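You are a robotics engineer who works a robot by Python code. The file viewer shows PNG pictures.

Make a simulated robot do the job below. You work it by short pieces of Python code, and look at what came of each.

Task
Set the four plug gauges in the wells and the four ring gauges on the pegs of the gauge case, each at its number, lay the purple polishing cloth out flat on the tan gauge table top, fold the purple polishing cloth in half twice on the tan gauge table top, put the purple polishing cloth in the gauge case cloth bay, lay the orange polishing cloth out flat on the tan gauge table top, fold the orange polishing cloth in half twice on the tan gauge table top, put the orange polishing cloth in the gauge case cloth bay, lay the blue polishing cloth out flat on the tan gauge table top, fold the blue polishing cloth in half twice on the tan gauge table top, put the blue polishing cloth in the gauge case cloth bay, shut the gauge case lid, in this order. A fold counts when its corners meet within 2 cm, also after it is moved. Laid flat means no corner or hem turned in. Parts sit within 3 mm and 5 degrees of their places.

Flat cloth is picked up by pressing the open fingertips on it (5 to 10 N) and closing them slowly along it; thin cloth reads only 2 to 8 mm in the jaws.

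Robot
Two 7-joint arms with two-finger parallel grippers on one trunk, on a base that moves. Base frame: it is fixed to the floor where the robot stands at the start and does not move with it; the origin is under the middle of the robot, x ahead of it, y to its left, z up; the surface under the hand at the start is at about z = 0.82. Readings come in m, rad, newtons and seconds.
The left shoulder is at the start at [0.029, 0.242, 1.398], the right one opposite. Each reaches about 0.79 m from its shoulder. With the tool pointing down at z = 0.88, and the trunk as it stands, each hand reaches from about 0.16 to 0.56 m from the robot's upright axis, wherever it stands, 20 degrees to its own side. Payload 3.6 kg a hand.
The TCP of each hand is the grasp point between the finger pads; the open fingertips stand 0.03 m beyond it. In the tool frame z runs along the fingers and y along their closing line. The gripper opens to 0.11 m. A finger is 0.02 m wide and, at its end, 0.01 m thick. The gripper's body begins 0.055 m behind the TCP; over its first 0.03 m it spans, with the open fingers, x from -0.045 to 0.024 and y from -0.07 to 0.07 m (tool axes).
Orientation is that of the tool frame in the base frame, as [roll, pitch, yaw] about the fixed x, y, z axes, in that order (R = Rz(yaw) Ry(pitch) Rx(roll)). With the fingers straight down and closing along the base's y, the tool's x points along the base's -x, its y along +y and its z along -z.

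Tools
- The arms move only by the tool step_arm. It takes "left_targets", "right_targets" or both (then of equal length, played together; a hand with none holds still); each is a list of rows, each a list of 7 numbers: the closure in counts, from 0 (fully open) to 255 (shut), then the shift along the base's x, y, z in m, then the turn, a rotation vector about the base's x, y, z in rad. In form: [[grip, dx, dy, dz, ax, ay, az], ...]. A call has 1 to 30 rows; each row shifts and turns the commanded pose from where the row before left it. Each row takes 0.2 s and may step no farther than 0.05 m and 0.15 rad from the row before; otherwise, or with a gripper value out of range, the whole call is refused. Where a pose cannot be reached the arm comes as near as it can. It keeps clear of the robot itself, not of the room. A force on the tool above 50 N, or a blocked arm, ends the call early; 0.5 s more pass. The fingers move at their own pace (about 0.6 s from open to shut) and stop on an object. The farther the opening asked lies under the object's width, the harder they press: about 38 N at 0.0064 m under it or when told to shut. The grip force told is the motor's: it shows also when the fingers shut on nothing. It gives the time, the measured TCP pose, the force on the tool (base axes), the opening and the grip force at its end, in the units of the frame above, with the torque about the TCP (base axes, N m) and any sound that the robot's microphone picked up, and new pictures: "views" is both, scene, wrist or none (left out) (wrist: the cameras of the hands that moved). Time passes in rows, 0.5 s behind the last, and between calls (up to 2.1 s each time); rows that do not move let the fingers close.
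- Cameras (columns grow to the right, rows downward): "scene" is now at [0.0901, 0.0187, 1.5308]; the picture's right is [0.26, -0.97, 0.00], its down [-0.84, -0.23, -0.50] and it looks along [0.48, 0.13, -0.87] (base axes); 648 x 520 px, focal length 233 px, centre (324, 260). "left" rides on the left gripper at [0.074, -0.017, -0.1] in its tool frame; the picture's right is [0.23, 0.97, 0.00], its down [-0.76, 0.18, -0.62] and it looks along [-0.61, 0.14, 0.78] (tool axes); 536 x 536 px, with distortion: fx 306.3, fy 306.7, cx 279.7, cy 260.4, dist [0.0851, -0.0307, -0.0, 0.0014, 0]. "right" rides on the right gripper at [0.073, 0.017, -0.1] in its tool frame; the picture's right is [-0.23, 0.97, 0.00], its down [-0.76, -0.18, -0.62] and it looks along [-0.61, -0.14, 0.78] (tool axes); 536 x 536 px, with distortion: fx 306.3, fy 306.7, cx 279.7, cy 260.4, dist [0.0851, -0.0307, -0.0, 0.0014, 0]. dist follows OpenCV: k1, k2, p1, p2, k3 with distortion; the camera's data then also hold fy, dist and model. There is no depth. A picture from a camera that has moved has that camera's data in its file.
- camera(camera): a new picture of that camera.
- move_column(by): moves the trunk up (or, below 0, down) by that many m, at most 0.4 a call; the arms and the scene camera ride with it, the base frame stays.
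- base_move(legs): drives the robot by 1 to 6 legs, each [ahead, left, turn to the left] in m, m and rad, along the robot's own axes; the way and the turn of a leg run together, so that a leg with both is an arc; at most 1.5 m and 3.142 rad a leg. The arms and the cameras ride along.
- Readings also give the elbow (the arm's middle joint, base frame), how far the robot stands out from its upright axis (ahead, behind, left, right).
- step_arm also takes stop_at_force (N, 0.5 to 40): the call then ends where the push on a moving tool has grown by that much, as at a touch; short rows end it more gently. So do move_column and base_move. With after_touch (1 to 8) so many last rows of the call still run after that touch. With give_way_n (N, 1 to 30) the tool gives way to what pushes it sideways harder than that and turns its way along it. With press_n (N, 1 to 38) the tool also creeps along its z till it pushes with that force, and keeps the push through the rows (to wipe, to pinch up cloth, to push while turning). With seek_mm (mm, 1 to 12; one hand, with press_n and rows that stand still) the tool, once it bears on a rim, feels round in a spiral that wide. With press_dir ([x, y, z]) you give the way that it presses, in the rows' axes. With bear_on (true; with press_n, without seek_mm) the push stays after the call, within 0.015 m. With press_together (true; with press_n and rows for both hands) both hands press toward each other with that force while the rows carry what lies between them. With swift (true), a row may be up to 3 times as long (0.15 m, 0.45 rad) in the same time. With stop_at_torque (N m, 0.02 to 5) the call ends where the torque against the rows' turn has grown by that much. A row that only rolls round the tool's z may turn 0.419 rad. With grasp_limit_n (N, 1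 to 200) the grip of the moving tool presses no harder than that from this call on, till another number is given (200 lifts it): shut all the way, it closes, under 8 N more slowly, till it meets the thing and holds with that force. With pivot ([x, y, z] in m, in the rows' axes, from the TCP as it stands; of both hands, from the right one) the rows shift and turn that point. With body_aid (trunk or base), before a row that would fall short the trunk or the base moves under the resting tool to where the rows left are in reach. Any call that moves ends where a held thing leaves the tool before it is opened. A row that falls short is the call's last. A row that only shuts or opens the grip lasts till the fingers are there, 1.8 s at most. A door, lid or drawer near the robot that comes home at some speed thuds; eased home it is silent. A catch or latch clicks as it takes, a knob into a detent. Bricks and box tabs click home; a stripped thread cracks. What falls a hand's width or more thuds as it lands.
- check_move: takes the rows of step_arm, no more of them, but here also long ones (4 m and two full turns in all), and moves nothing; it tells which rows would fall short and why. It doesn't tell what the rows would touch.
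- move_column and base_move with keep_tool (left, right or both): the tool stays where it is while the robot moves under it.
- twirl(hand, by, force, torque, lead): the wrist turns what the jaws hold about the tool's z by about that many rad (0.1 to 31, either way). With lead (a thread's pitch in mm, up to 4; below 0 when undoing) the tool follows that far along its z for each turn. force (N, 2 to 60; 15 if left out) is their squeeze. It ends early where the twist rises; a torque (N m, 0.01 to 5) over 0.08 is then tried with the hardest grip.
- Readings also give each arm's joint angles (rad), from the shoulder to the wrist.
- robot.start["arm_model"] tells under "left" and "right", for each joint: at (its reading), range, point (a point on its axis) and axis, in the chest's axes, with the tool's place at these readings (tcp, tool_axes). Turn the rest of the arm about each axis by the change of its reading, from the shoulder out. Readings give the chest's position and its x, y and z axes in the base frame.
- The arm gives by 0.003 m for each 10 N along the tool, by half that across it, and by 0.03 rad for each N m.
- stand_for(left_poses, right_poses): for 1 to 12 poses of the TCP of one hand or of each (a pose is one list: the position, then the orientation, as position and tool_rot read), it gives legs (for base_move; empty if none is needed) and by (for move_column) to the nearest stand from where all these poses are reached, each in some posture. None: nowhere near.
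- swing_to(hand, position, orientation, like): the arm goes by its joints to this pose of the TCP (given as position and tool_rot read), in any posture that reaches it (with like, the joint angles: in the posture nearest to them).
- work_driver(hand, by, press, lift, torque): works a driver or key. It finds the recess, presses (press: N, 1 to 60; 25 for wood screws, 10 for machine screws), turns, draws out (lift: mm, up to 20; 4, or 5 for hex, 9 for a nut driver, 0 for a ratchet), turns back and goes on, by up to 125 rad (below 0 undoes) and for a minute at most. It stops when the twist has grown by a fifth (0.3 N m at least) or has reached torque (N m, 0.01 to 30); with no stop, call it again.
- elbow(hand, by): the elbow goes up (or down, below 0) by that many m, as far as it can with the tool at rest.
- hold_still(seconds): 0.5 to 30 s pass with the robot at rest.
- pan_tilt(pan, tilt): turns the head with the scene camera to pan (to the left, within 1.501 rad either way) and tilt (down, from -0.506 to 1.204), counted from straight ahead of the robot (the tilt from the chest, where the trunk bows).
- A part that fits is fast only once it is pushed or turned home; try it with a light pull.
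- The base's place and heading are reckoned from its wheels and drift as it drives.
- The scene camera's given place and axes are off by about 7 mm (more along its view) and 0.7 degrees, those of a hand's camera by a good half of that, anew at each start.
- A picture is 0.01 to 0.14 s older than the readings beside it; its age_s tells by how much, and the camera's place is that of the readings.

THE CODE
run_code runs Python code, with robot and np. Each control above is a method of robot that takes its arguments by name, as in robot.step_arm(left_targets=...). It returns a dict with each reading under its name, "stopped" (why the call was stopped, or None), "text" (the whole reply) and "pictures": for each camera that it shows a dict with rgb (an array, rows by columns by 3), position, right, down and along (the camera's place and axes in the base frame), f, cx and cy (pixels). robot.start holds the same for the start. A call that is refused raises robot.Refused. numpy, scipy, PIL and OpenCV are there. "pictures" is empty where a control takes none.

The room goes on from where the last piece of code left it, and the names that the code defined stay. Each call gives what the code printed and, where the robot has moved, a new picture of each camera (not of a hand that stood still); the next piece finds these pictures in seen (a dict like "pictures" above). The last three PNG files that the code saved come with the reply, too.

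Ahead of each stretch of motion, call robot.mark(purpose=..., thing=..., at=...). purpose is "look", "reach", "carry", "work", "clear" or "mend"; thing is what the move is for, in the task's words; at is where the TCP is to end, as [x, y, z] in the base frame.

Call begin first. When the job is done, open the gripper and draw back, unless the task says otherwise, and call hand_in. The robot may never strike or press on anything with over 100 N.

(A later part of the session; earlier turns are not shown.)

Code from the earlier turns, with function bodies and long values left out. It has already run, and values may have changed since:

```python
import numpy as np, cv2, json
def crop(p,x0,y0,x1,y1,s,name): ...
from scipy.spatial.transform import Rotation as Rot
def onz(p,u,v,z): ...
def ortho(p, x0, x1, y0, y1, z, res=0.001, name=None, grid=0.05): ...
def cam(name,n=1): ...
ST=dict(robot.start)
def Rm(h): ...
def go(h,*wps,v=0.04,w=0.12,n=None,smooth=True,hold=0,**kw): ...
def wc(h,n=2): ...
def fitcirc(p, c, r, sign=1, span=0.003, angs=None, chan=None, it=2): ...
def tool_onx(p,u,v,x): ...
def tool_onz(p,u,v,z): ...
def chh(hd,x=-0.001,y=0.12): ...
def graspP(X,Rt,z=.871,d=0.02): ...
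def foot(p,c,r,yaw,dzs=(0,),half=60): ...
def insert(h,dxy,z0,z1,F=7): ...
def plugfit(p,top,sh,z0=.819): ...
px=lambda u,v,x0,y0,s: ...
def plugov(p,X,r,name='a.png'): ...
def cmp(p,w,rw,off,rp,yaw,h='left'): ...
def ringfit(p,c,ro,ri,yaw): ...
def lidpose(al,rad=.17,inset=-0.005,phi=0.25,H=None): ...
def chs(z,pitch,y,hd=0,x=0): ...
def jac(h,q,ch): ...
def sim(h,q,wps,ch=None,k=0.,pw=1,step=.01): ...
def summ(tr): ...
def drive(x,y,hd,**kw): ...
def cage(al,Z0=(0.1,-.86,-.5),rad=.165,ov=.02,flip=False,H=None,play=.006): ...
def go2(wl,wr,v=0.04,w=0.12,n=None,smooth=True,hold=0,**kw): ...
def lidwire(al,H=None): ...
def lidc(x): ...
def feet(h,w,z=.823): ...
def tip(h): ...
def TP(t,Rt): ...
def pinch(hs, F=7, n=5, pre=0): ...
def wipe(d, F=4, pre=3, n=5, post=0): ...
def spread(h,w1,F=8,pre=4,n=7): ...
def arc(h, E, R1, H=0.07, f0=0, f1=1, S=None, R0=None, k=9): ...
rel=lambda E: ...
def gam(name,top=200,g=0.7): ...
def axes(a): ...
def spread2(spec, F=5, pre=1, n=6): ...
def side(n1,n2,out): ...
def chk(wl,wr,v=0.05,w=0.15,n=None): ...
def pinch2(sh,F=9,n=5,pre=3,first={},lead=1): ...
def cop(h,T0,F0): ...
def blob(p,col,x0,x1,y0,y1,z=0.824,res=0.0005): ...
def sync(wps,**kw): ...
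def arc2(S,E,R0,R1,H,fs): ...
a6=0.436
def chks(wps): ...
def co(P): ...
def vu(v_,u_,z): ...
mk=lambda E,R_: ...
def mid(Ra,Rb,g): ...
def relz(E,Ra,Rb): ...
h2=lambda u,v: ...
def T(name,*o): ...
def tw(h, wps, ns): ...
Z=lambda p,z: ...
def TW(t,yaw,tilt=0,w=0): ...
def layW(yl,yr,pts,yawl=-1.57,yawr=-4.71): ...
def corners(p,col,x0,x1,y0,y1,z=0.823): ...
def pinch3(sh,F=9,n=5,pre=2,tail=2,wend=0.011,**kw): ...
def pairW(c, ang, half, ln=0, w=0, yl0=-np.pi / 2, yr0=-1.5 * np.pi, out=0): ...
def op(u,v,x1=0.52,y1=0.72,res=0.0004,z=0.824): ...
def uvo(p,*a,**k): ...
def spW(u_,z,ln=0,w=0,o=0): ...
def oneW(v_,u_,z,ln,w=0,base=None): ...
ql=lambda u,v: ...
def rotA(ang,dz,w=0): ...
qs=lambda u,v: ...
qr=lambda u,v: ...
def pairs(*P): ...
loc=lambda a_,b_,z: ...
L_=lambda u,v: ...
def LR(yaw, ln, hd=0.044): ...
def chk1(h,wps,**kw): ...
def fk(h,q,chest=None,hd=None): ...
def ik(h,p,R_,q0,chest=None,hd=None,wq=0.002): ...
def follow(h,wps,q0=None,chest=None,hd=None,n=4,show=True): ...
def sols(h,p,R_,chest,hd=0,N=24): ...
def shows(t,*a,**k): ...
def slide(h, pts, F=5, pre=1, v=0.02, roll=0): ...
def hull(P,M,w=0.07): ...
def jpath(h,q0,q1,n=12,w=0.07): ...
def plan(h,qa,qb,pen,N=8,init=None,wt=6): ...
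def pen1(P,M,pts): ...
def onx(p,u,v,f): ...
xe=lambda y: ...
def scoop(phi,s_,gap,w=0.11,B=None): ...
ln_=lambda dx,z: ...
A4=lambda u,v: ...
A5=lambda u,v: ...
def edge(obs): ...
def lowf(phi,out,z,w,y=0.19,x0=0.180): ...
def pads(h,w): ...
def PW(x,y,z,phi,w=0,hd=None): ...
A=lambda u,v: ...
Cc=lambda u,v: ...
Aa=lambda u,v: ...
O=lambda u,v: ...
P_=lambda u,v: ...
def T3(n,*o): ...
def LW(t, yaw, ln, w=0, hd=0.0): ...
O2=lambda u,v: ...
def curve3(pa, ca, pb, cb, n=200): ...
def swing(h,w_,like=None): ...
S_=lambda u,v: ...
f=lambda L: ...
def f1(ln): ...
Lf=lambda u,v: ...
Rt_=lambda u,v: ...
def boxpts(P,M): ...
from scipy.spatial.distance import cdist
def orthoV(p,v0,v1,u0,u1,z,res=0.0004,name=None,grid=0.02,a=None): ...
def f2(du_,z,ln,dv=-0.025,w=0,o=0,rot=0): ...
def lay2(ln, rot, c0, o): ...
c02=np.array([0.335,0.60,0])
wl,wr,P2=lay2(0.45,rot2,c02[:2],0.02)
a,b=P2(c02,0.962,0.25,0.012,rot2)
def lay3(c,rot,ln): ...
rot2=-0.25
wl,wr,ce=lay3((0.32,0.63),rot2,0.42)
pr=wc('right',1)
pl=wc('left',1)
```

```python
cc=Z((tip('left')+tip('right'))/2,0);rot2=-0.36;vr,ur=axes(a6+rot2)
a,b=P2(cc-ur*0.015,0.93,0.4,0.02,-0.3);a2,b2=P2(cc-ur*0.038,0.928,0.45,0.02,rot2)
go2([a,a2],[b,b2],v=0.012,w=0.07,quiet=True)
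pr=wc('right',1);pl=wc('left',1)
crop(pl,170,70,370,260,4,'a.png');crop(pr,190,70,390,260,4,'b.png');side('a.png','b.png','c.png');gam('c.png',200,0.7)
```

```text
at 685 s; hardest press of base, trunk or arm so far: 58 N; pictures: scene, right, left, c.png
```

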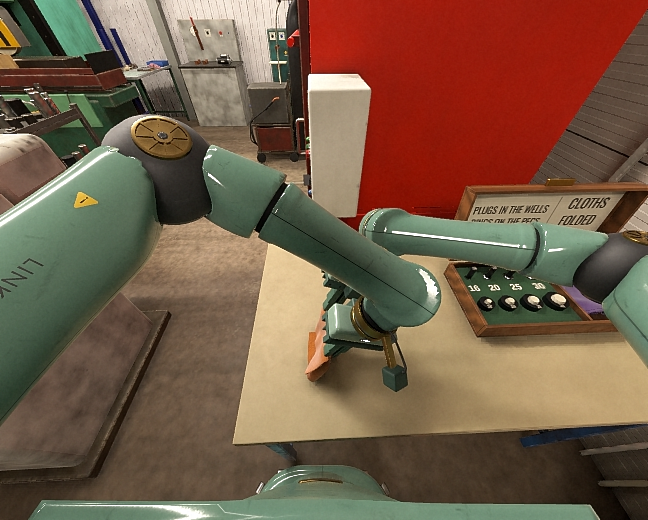

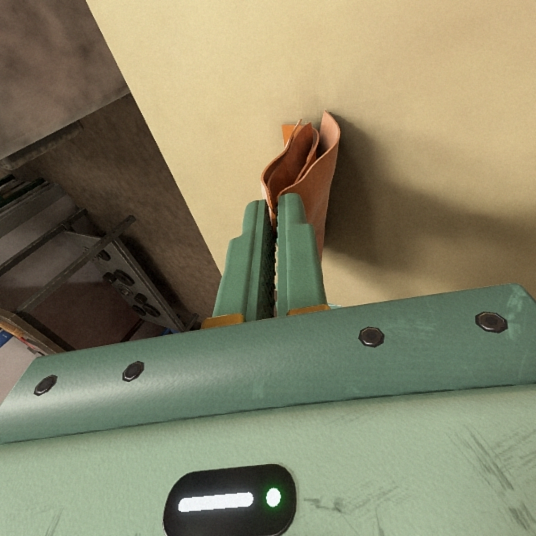

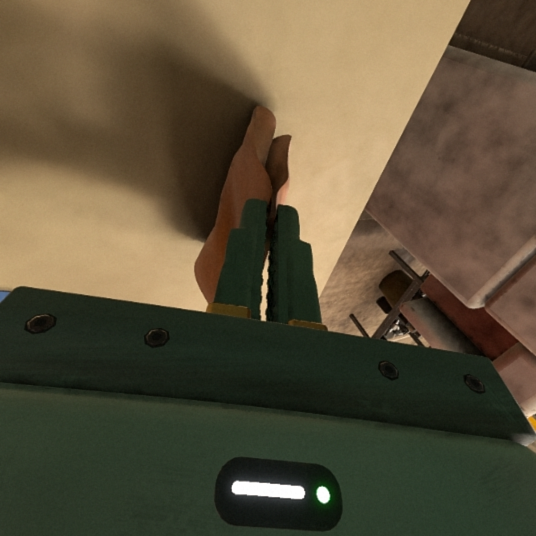

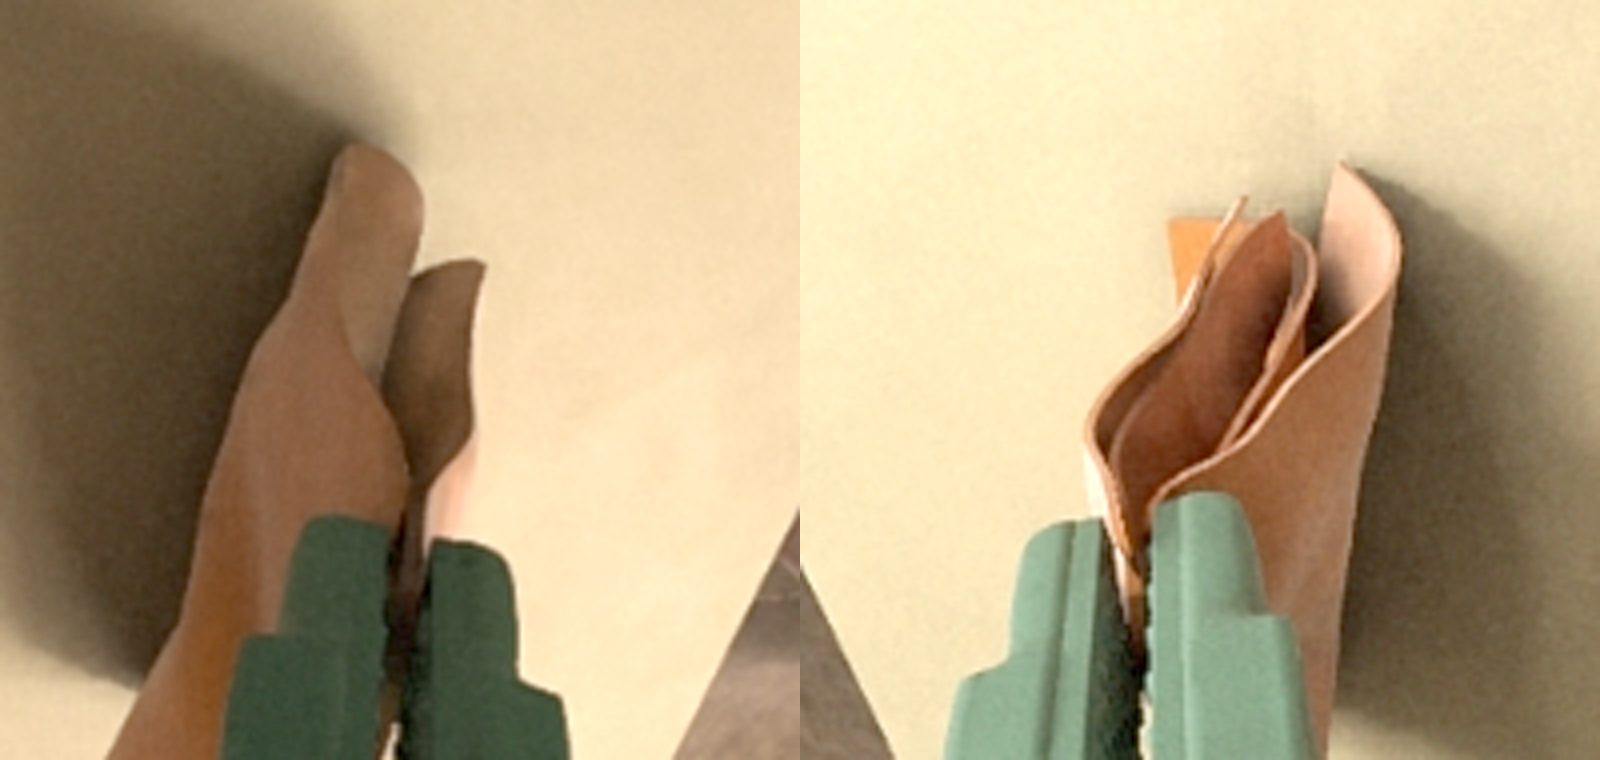

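```python
cc=Z((tip('left')+tip('right'))/2,0);print(cc)
P=[P2(cc-ur*s_,z,l_,0.02,rot2) for s_,z,l_ in((0.03,0.912,0.45),(0.062,0.884,0.45),(0.088,0.857,0.45),(0.102,0.843,0.45))]
wl=[p[0] for p in P];wr=[p[1] for p in P];print(chk(wl,wr,0.012))
go2(wl,wr,v=0.012,w=0.07)
pr=wc('right',3);pl=wc('left',3);s=cam('scene',2)
crop(pl,200,120,460,330,3,'a.png');crop(pr,80,110,340,320,3,'b.png');side('a.png','b.png','c.png');gam('c.png',200,0.7)
```

```text
[0.337  0.5181 0.    ]
(13, 'left hand would fall short: row 11, 12 (row 11: joint 2 at its end (1 is at the shoulder); short by 0.007 m and 0.0 rad; no clear posture reaches the last pose from here; it does with the base 0.0 m ahead and -0.1 to the left; it does with the tool turned by [-0.262, -0.017, -0.017] rad about the base axes; with body_aid the robot looks for a place from which the rows are in reach)')
NOT RUN: left hand would fall short: row 11, 12 (row 11: joint 2 at its end (1 is at the shoulder); short by 0.007 m and 0.0 rad; no clear posture reaches the last pose from here; it does with the base 0.0 m ahead and -0.1 to the left; it does with the tool turned by [-0.262, -0.017, -0.017] rad about the base axes; with body_aid the robot looks for a place from which the rows are in reach)
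Traceback (most recent call last):
  File "code322", line 4, in <module>
    go2(wl,wr,v=0.012,w=0.07)
    ~~~^^^^^^^^^^^^^^^^^^^^^^
  File "code57", line 6, in go2
    return run(rw,**kw)
  File "code15", line 40, in run
    if 'fall short' in t: print('NOT RUN:',t);raise RuntimeError('reach')
                                              ^^^^^^^^^^^^^^^^^^^^^^^^^^^
RuntimeError: reach
at 685 s; hardest press of base, trunk or arm so far: 58 N; pictures: scene
```

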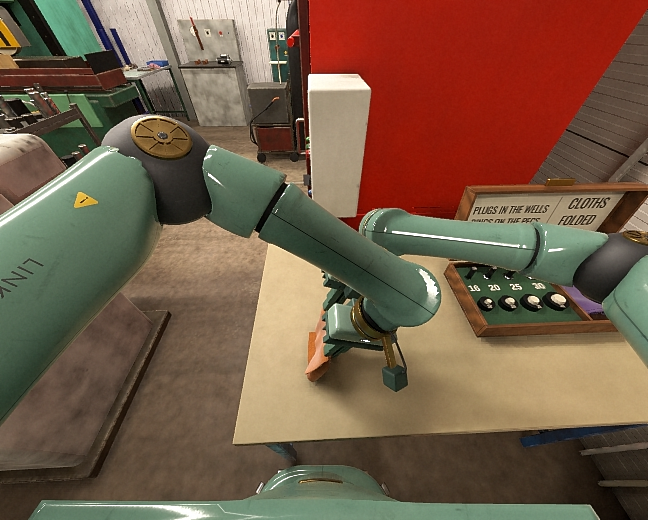

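```python
P=[P2(cc-ur*s_,z,l_,0.02,rot2) for s_,z,l_ in((0.03,0.912,0.4),(0.06,0.884,0.33),(0.084,0.858,0.25),(0.096,0.844,0.2))]
wl=[p[0] for p in P];wr=[p[1] for p in P];print(chk(wl,wr,0.012))
go2(wl,wr,v=0.012,w=0.07)
pr=wc('right',3);pl=wc('left',3);s=cam('scene',2)
crop(pl,220,120,480,330,3,'a.png');crop(pr,60,110,320,320,3,'b.png');side('a.png','b.png','c.png');gam('c.png',200,0.7)
```

```text
(12, 'every row is in reach')
t 687.5
 left p [0.2949, 0.4156, 0.8739] rot [2.946, 0.045, -3.082] F [1.0, 0.2, -0.2] w 0.0039 gf 37.9 elbow [0.3  0.65 1.17] q [ 1.6 -0.3 -2.   1.4  2.  -1.7  2.3]
 right p [0.3947, 0.4181, 0.873] rot [-2.937, 0.066, 0.093] F [-1.3, -0.2, -0.7] w 0.0044 gf 10.0 elbow [0.28 0.14 1.14] q [ 1.4  0.6 -1.7  1.7  1.9 -1.4 -1.7]
 >> left joints allow a turn about the tool's z of: [5.585, -0.698]
 >> right joints allow a turn about the tool's z of: [5.061, -1.396]
at 688 s; hardest press of base, trunk or arm so far: 58 N; pictures: scene, right, left, c.png
```

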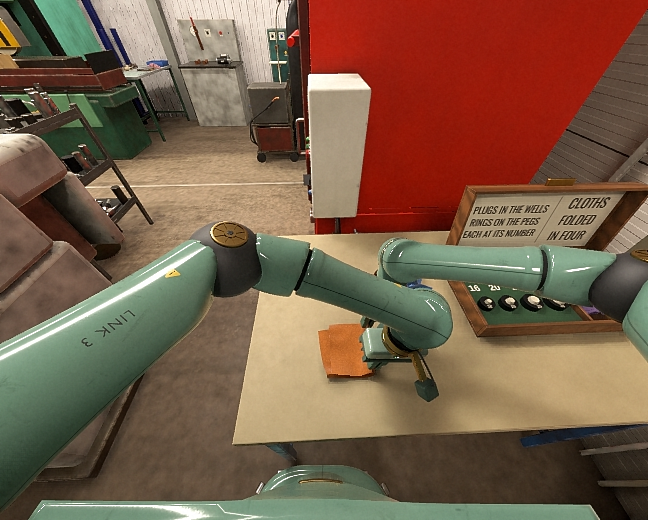

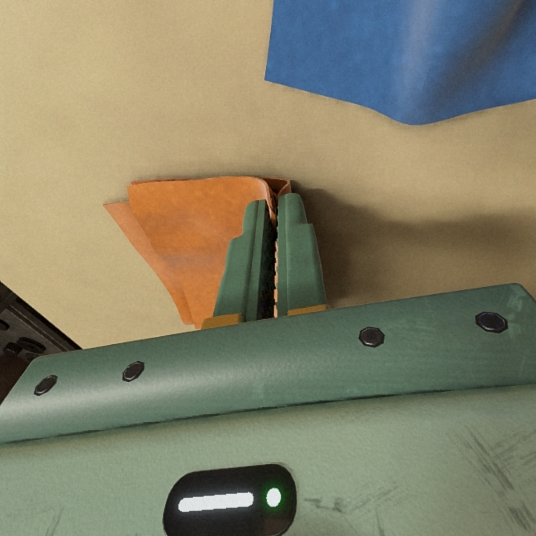

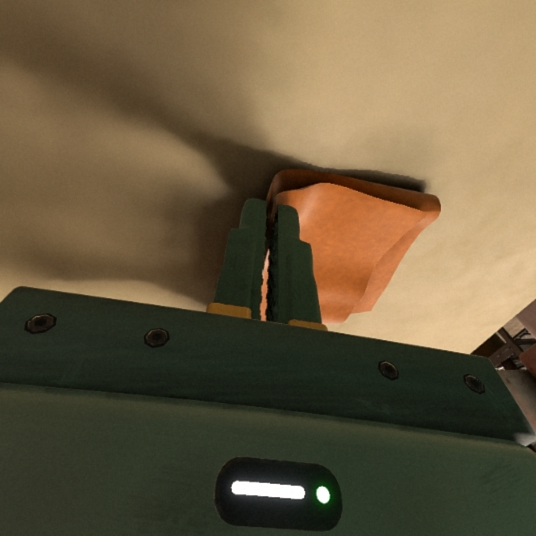

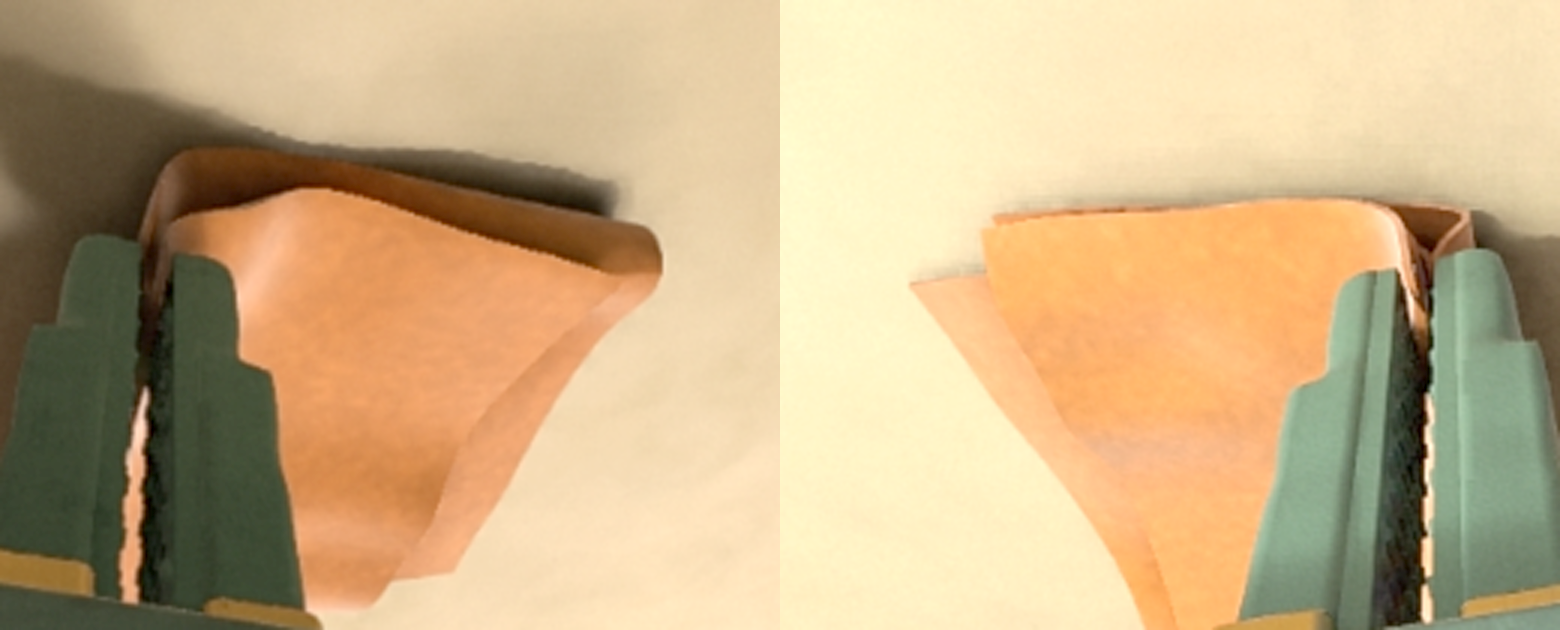

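```python
robot.mark(purpose='clear',thing='orange polishing cloth',at=[0.40,0.47,0.92])
W={}
for h,sg in(('left',-1),('right',1)):
    t_=tip(h);R_=Rm(h);Rv=Rot.from_rotvec(-vr*0.2)*R_
    W[h]=tw(h,[(TP(t_+[0,0,0.002],R_),R_,0.018),(TP(t_+[0,0,0.006],R_),R_,0.04),(TP(t_+vr*sg*0.014+[0,0,0.024],R_),R_,0.046),(TP(t_+vr*sg*0.022+ur*0.075+[0,0,0.045],Rv),Rv,0.046)],[1,2,3,4])
print(chks(W));sync(W,quiet=True)
pr=wc('right',4);pl=wc('left',4);s=cam('scene',2)
crop(pl,100,100,440,330,2.5,'a.png');crop(pr,100,100,440,330,2.5,'b.png');side('a.png','b.png','c.png');gam('c.png',200,0.7)
```

```text
every row is in reach
at 690 s; hardest press of base, trunk or arm so far: 58 N; pictures: scene, right, left, c.png
```

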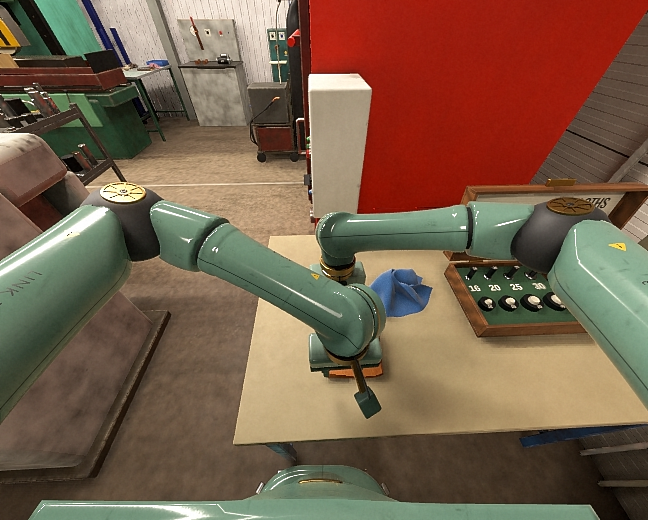

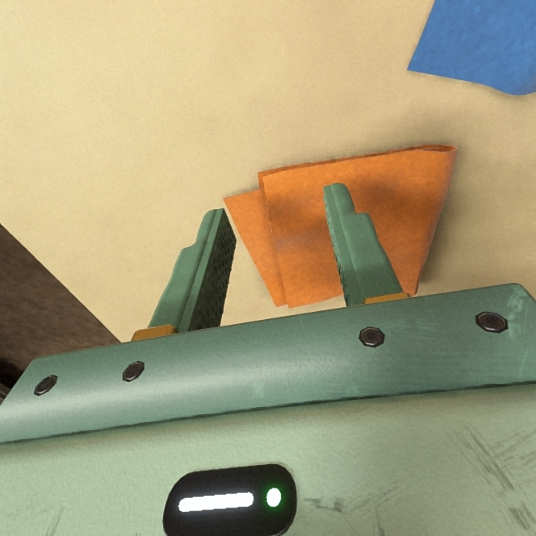

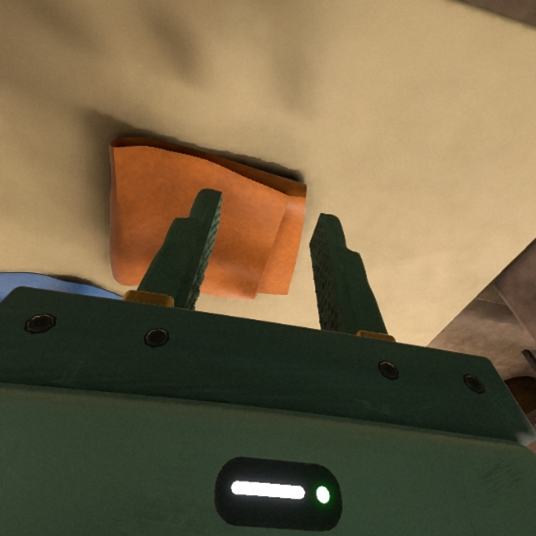

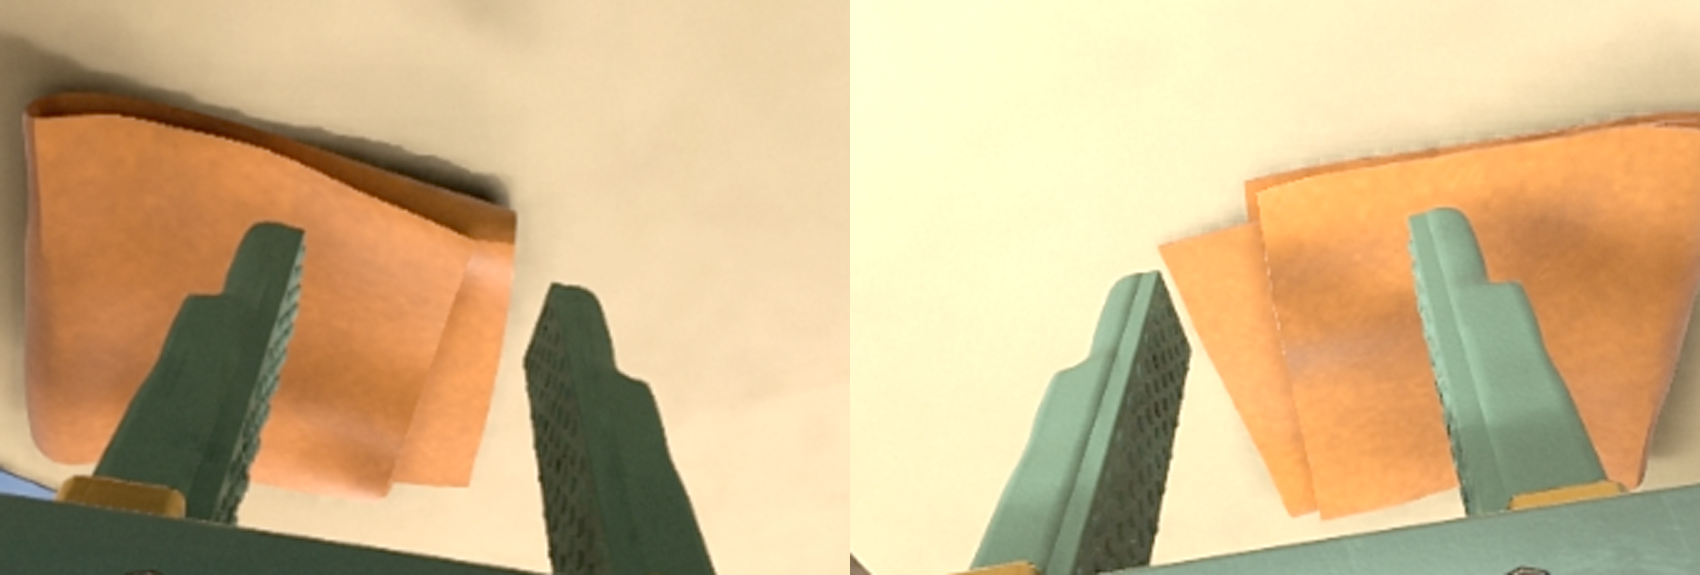

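```python
Lf=lambda u,v:(pl,*px(u,v,100,100,2.5));Rt_=lambda u,v:(pr,*px(u-850,v,100,100,2.5))
L2=T3('L2',Lf(468,487),Rt_(1158,246));L4=T3('L4',Lf(386,497),Rt_(1256,193));print(onz(*Rt_(1245,181),0.826))
NU=T3('near up',Lf(472,241),Rt_(1321,519));NL=T3('near low',Lf(515,240),Rt_(1292,517));AP=T3('apex',Lf(30,112),Rt_(1637,489))
print(np.linalg.norm(L2-L4),np.linalg.norm(NU-NL))
crop(pr,210,130,470,220,6,'a.png');gam('a.png',230,0.8)
ortho(pr,0.26,0.44,0.37,0.56,0.825,0.00025,'b.png',grid=0.02)
```

```text
L2 [0.3855 0.5426 0.8239] [0.0013, 0.0013]
L4 [0.3977 0.5134 0.826 ] [0.0002, 0.0002]
[0.4014 0.5158 0.826 ]
near up [0.279  0.5105 0.84  ] [0.0021, 0.0021]
near low [0.2773 0.5215 0.8363] [0.0018, 0.0018]
apex [0.2779 0.404  0.8411] [0.0016, 0.0016]
0.03175058544516289 0.011732149163026588
at 690 s; hardest press of base, trunk or arm so far: 58 N; pictures: a.png, b.png
```

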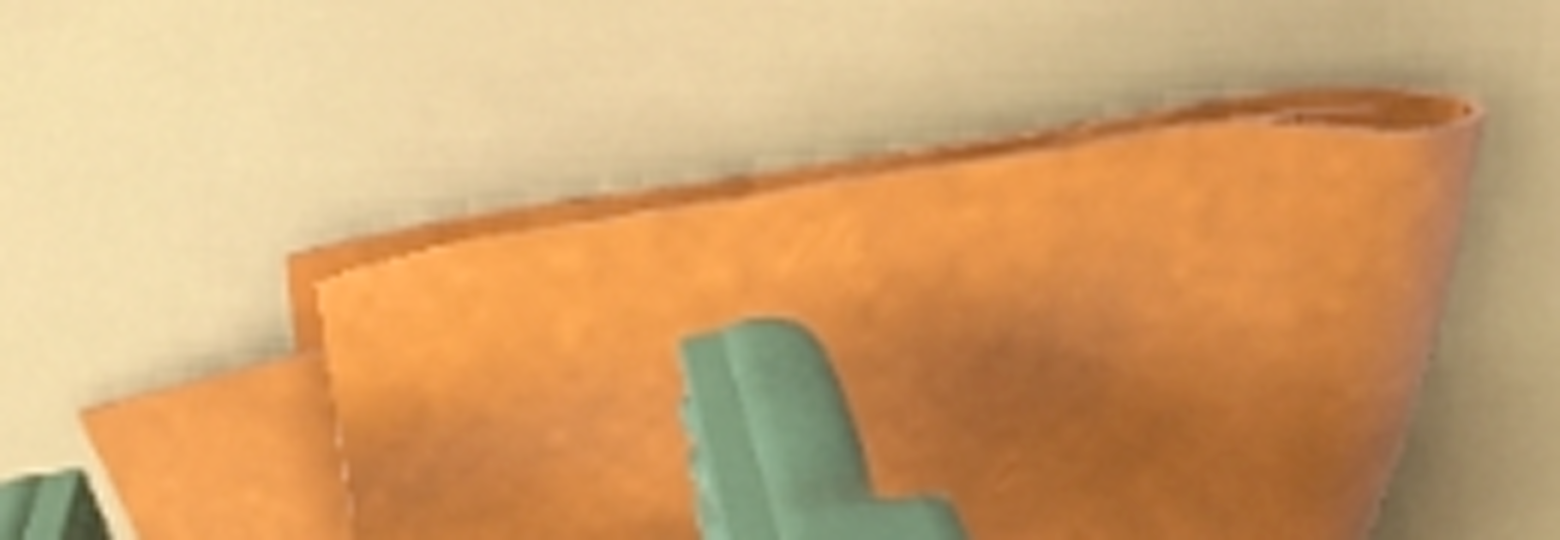

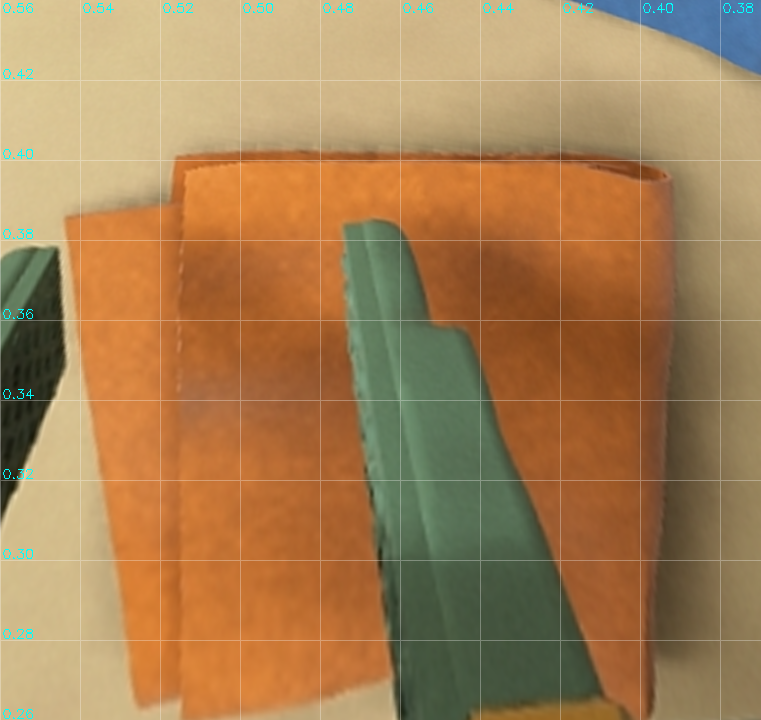

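```python
yw=-1.57+0.13;Pp=np.array([0.3595,0.534])
robot.mark(purpose='mend',thing='orange polishing cloth',at=[0.3595,0.534,0.853])
wl=[TW((0.30,0.54,0.895),-0.6,0,0.036),TW((*Pp,0.865),yw,0,0.036),TW((*Pp,0.828),yw,0,0.036)]
wr=[TW((0.41,0.41,0.93),2.5,0.2,0.035),TW((0.39,0.34,0.97),1.6,0.5,0.035),TW((0.39,0.34,0.98),1.4,0.7,0.035)]
W={'left':tw('left',wl,[7,7,3]),'right':tw('right',wr,[7,7,3])};print(chks(W))
print(min(cdist(boxpts(*a[:2]),boxpts(*b[:2])).min() for a,b in zip(W['left'],W['right'])))
sync(W,quiet=True)
FT={h:(np.array(ST[h+'_torque']),np.array(ST[h+'_ft_force'])) for h in('left','right')}
wipe({'left':(0,0)},F=8,pre=3,n=1)
print(tip('left').round(4),cop('left',*FT['left']))
pl=wc('left',2);crop(pl,130,110,430,330,3.5,'a.png');gam('a.png',220,0.8)
```

```text
every row is in reach
0.05772073534859983
t 694.9
 left p [0.3599, 0.5336, 0.8533] rot [3.14, 0.001, 1.7] F [-0.4, 2.2, 8.5] w 0.0359 gf 0.1 elbow [0.31 0.81 1.11] q [ 1.4  0.2 -1.8  1.7  1.7 -1.6  0.5]
 right p [0.3865, 0.3208, 1.0034] rot [3.141, 0.7, -1.739] F [-0.3, -0.2, -0.6] w 0.0364 gf 0.1 elbow [0.16 0.01 1.21] q [ 1.7  1.2 -1.8  2.   2.2 -1.  -0.5]
 >> left joints allow a turn about the tool's z of: [3.491, -2.443]
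[0.36   0.5336 0.8233] (array([-0.0139, -0.0203]), array([ 2.1, -0.1, -8.1]))
at 695 s; hardest press of base, trunk or arm so far: 58 N; pictures: scene, right, left, a.png
```

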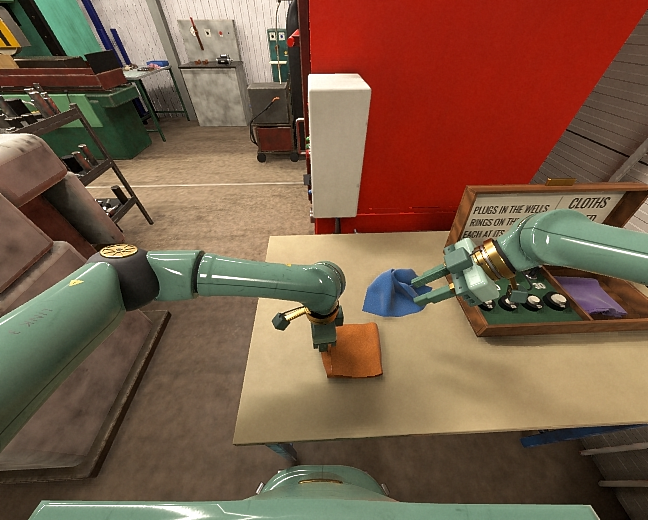

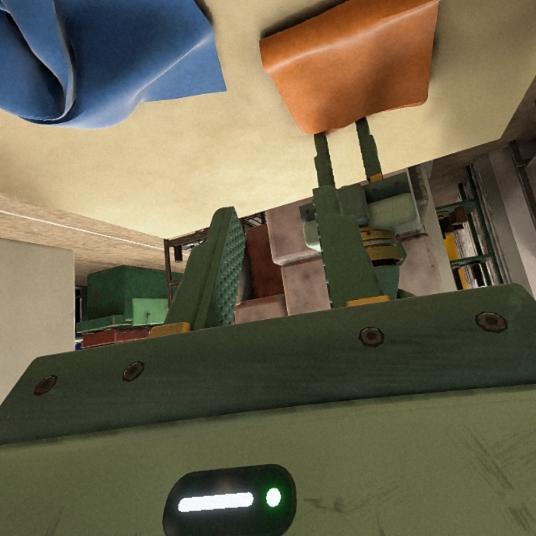

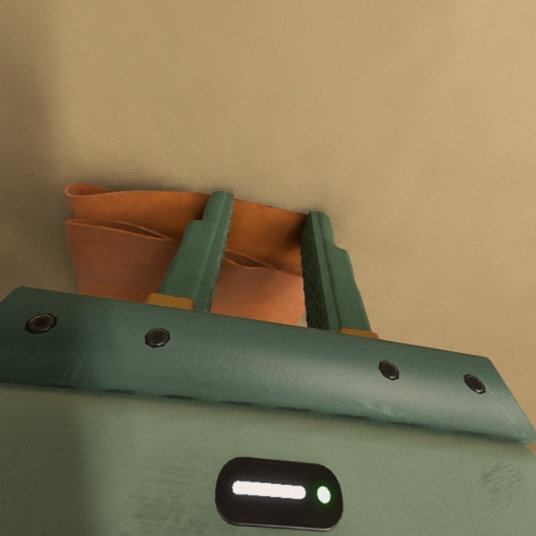

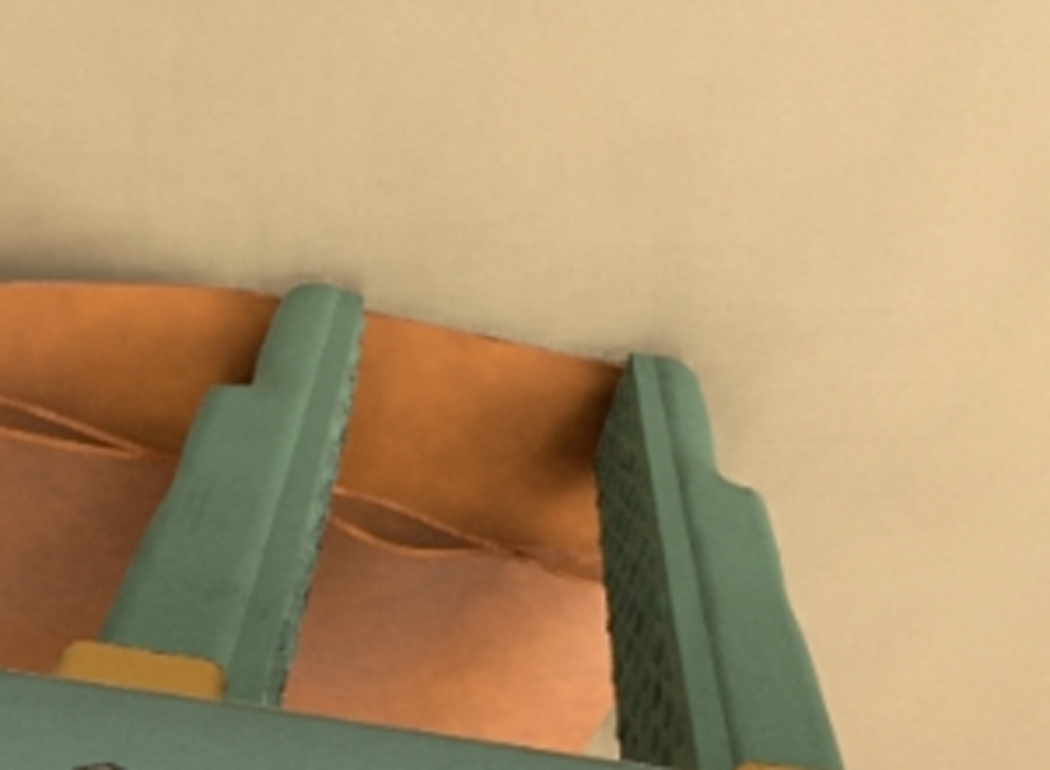

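```python
t_=tip('left');R_=Rm('left')*Rot.from_rotvec([0.008,0,0])
sync({'left':[(TP(t_+[0,0,0.005],R_),R_,0.036),(TP(t_+[-0.0005,0.003,0.005],R_),R_,0.036),(TP(t_+[-0.0005,0.003,0.002],R_),R_,0.036)]},quiet=True)
wipe({'left':(0,0)},F=9,pre=2,n=1);c=cop('left',*FT['left']);print(tip('left').round(4),c)
if abs(c[0][1])<0.014:
    pinch3({'left':(0,0)},F=9,n=4,pre=1)
pl=wc('left',2);crop(pl,130,110,430,330,3.5,'a.png');gam('a.png',220,0.8)
```

```text
t 696.7
 left p [0.3595, 0.5366, 0.8532] rot [-3.138, 0.002, 1.7] F [-0.6, 1.7, 8.8] w 0.0359 gf 0.1 elbow [0.31 0.81 1.12] q [ 1.4  0.2 -1.8  1.7  1.7 -1.6  0.5]
 right p [0.3865, 0.3208, 1.0035] rot [3.141, 0.7, -1.739] F [-0.3, -0.3, -0.3] w 0.0364 gf 0.1 elbow [0.16 0.01 1.21] q [ 1.7  1.2 -1.8  2.   2.2 -1.  -0.5]
 >> left joints allow a turn about the tool's z of: [3.491, -2.443]
[0.3594 0.5365 0.8232] (array([-0.0073,  0.0121]), array([ 1.6, -0.4, -8.4]))
t 703.5
 left p [0.3593, 0.5364, 0.8534] rot [-3.142, 0.007, 1.698] F [-0.4, -0.7, 8.0] w 0.0000 gf 1.4 elbow [0.31 0.81 1.11] q [ 1.4  0.2 -1.8  1.7  1.7 -1.6  0.5]
 right p [0.3865, 0.3206, 1.0035] rot [3.142, 0.702, -1.738] F [-0.2, -0.3, -0.4] w 0.0364 gf 0.1 elbow [0.16 0.01 1.21] q [ 1.7  1.2 -1.8  2.   2.2 -1.  -0.5]
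 >> left joints allow a turn about the tool's z of: [3.491, -2.443]
at 704 s; hardest press of base, trunk or arm so far: 58 N; pictures: scene, left, a.png
```

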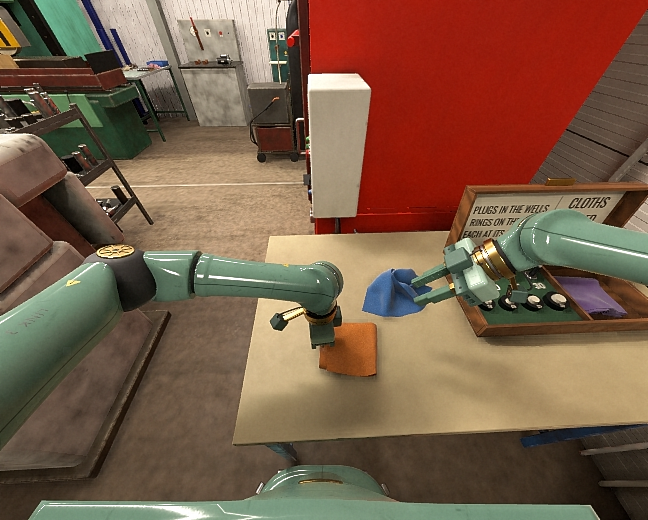

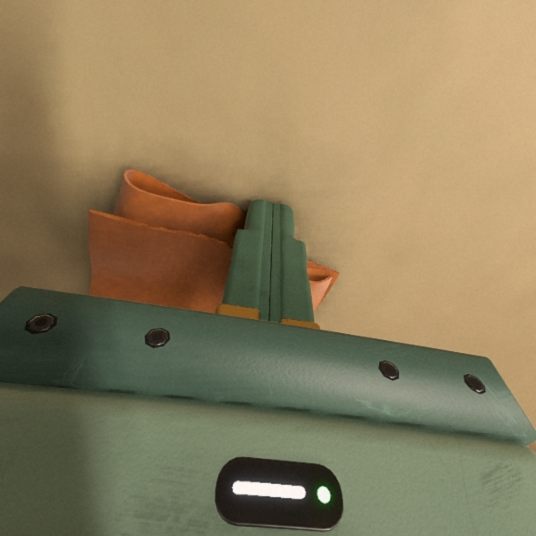

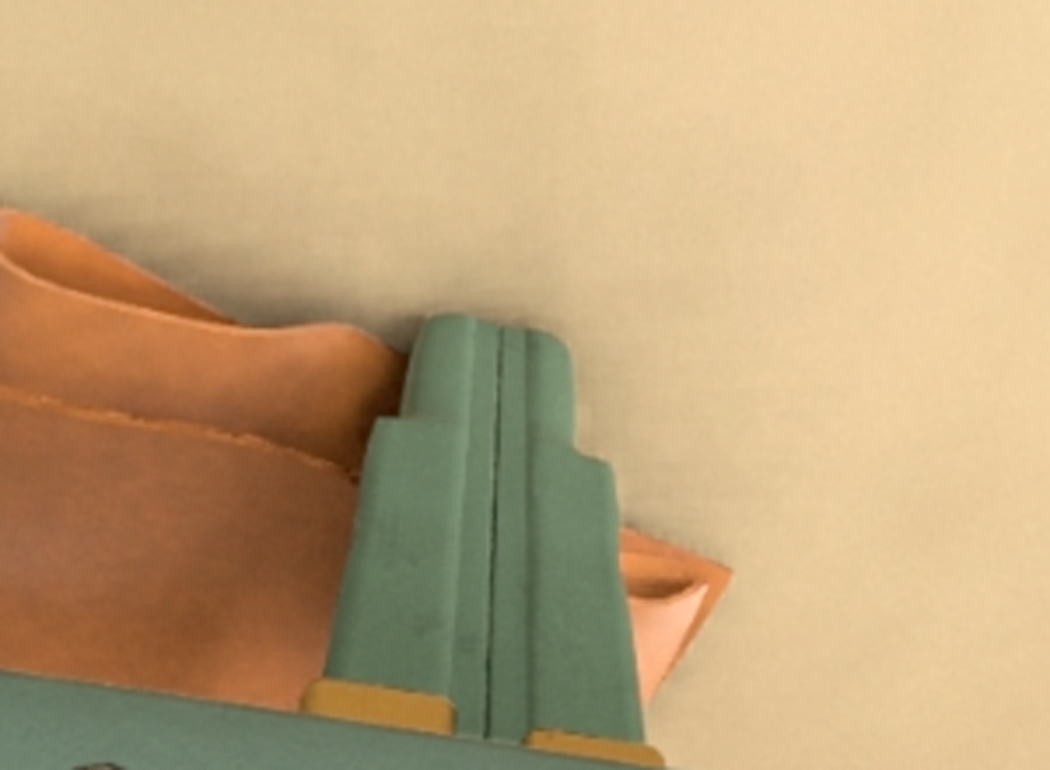

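```python
t_=tip('left');R_=Rm('left')
sync({'left':tw('left',[(TP(t_+[0,0,0.02],R_),R_,0),(TP(t_+[0,-0.005,0.045],R_),R_,0.04)],[2,3])},quiet=True)
pl=wc('left',3);s=cam('scene',3);crop(pl,60,80,400,330,3.2,'a.png');gam('a.png',220,0.8)
ortho(pl,0.25,0.42,0.39,0.58,0.825,0.00025,'b.png',grid=0.02)
```

```text
at 705 s; hardest press of base, trunk or arm so far: 58 N; pictures: scene, left, a.png, b.png
```

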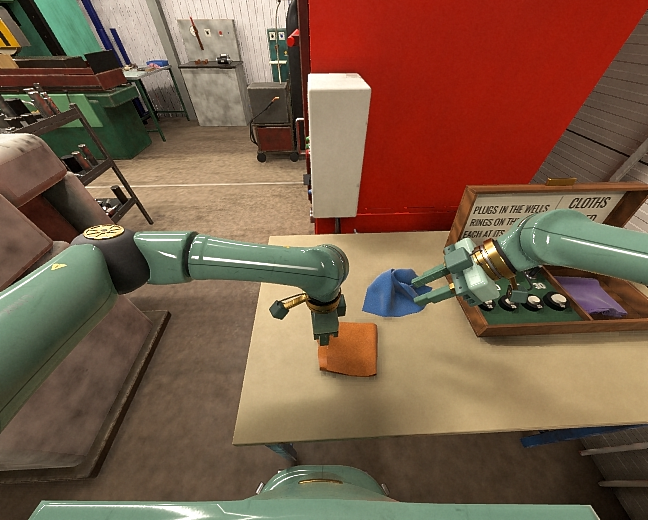

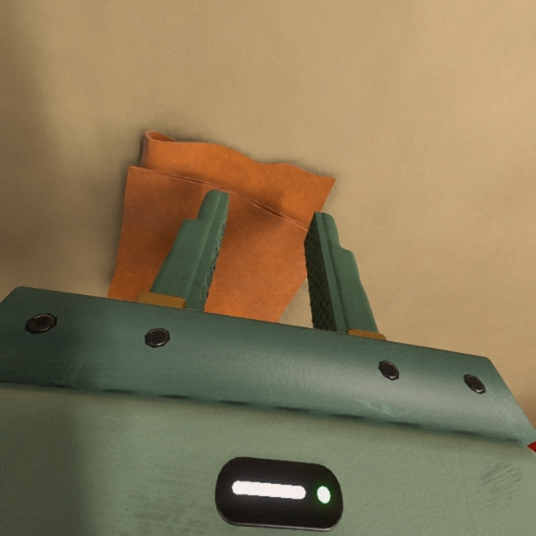

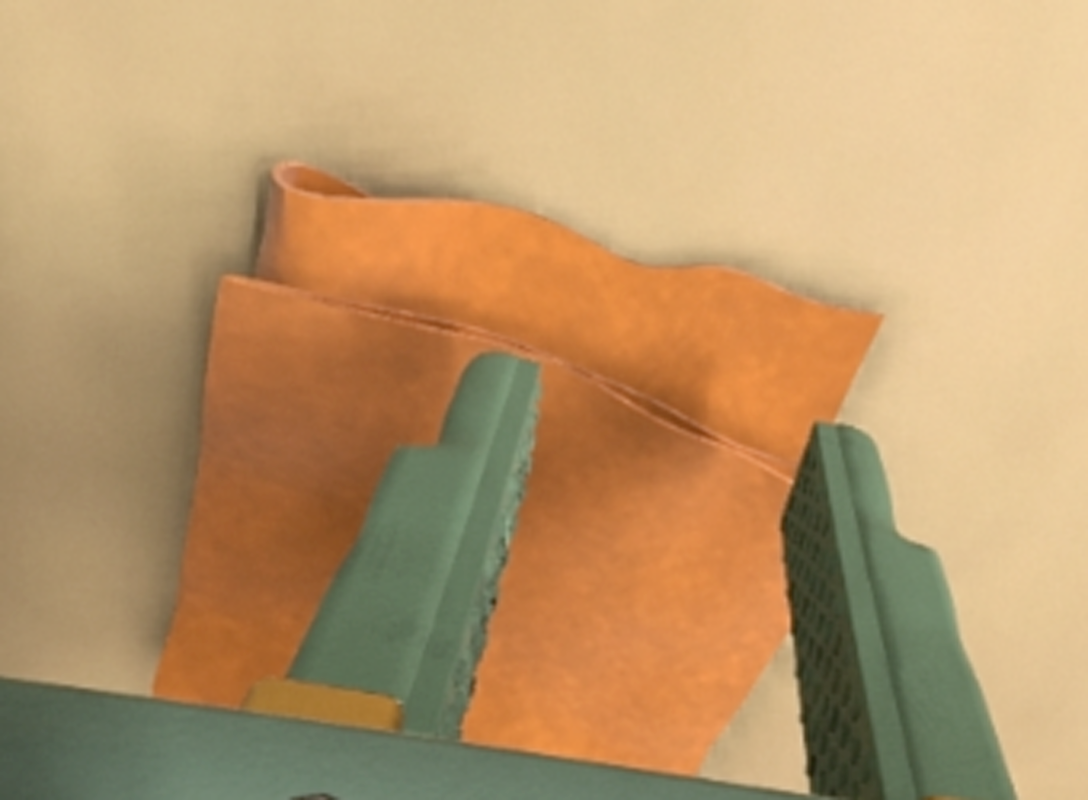

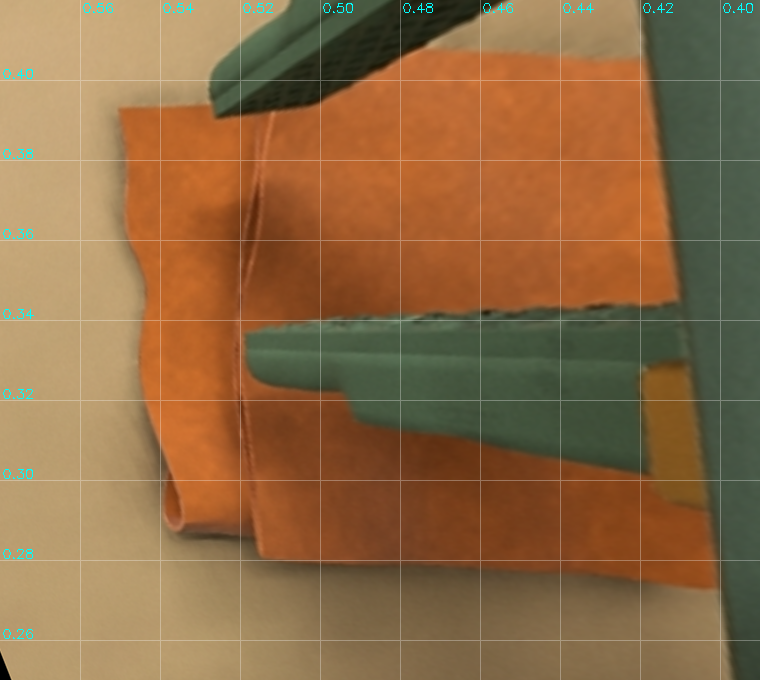

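```python
Pp=np.array([0.3605,0.539]);yw=-1.52
go('left',TW((*Pp,0.845),yw,0,0.04),TW((*Pp,0.828),yw,0,0.04),v=0.016,quiet=True)
FT['left']=(np.array(ST['left_torque']),np.array(ST['left_ft_force']))
wipe({'left':(0,0)},F=9,pre=2,n=1);c=cop('left',*FT['left']);print(tip('left').round(4),c)
pl=wc('left',2);crop(pl,130,110,430,330,3.5,'b.png');gam('b.png',220,0.8)
if abs(c[0][1])<0.016:
    pinch3({'left':(0,0)},F=9,n=5,pre=1)
pl=wc('left',2);crop(pl,130,110,430,330,3.5,'a.png');gam('a.png',220,0.8)
```

```text
t 706.8
 left p [0.3605, 0.5384, 0.8537] rot [3.141, 0.007, 1.62] F [0.3, 0.6, 11.4] w 0.0406 gf 0.1 elbow [0.31 0.82 1.11] q [ 1.4  0.2 -1.8  1.7  1.7 -1.6  0.5]
 right p [0.3864, 0.3206, 1.0035] rot [-3.141, 0.702, -1.739] F [0.0, -0.3, -0.3] w 0.0364 gf 0.0 elbow [0.16 0.01 1.21] q [ 1.7  1.2 -1.8  2.   2.2 -1.  -0.5]
 >> left joints allow a turn about the tool's z of: [3.491, -2.618]
[0.3605 0.5382 0.8237] (array([-0.0042, -0.0218]), array([  0.6,   0.7, -11.2]))
at 707 s; hardest press of base, trunk or arm so far: 58 N; pictures: scene, left, b.png, a.png
```

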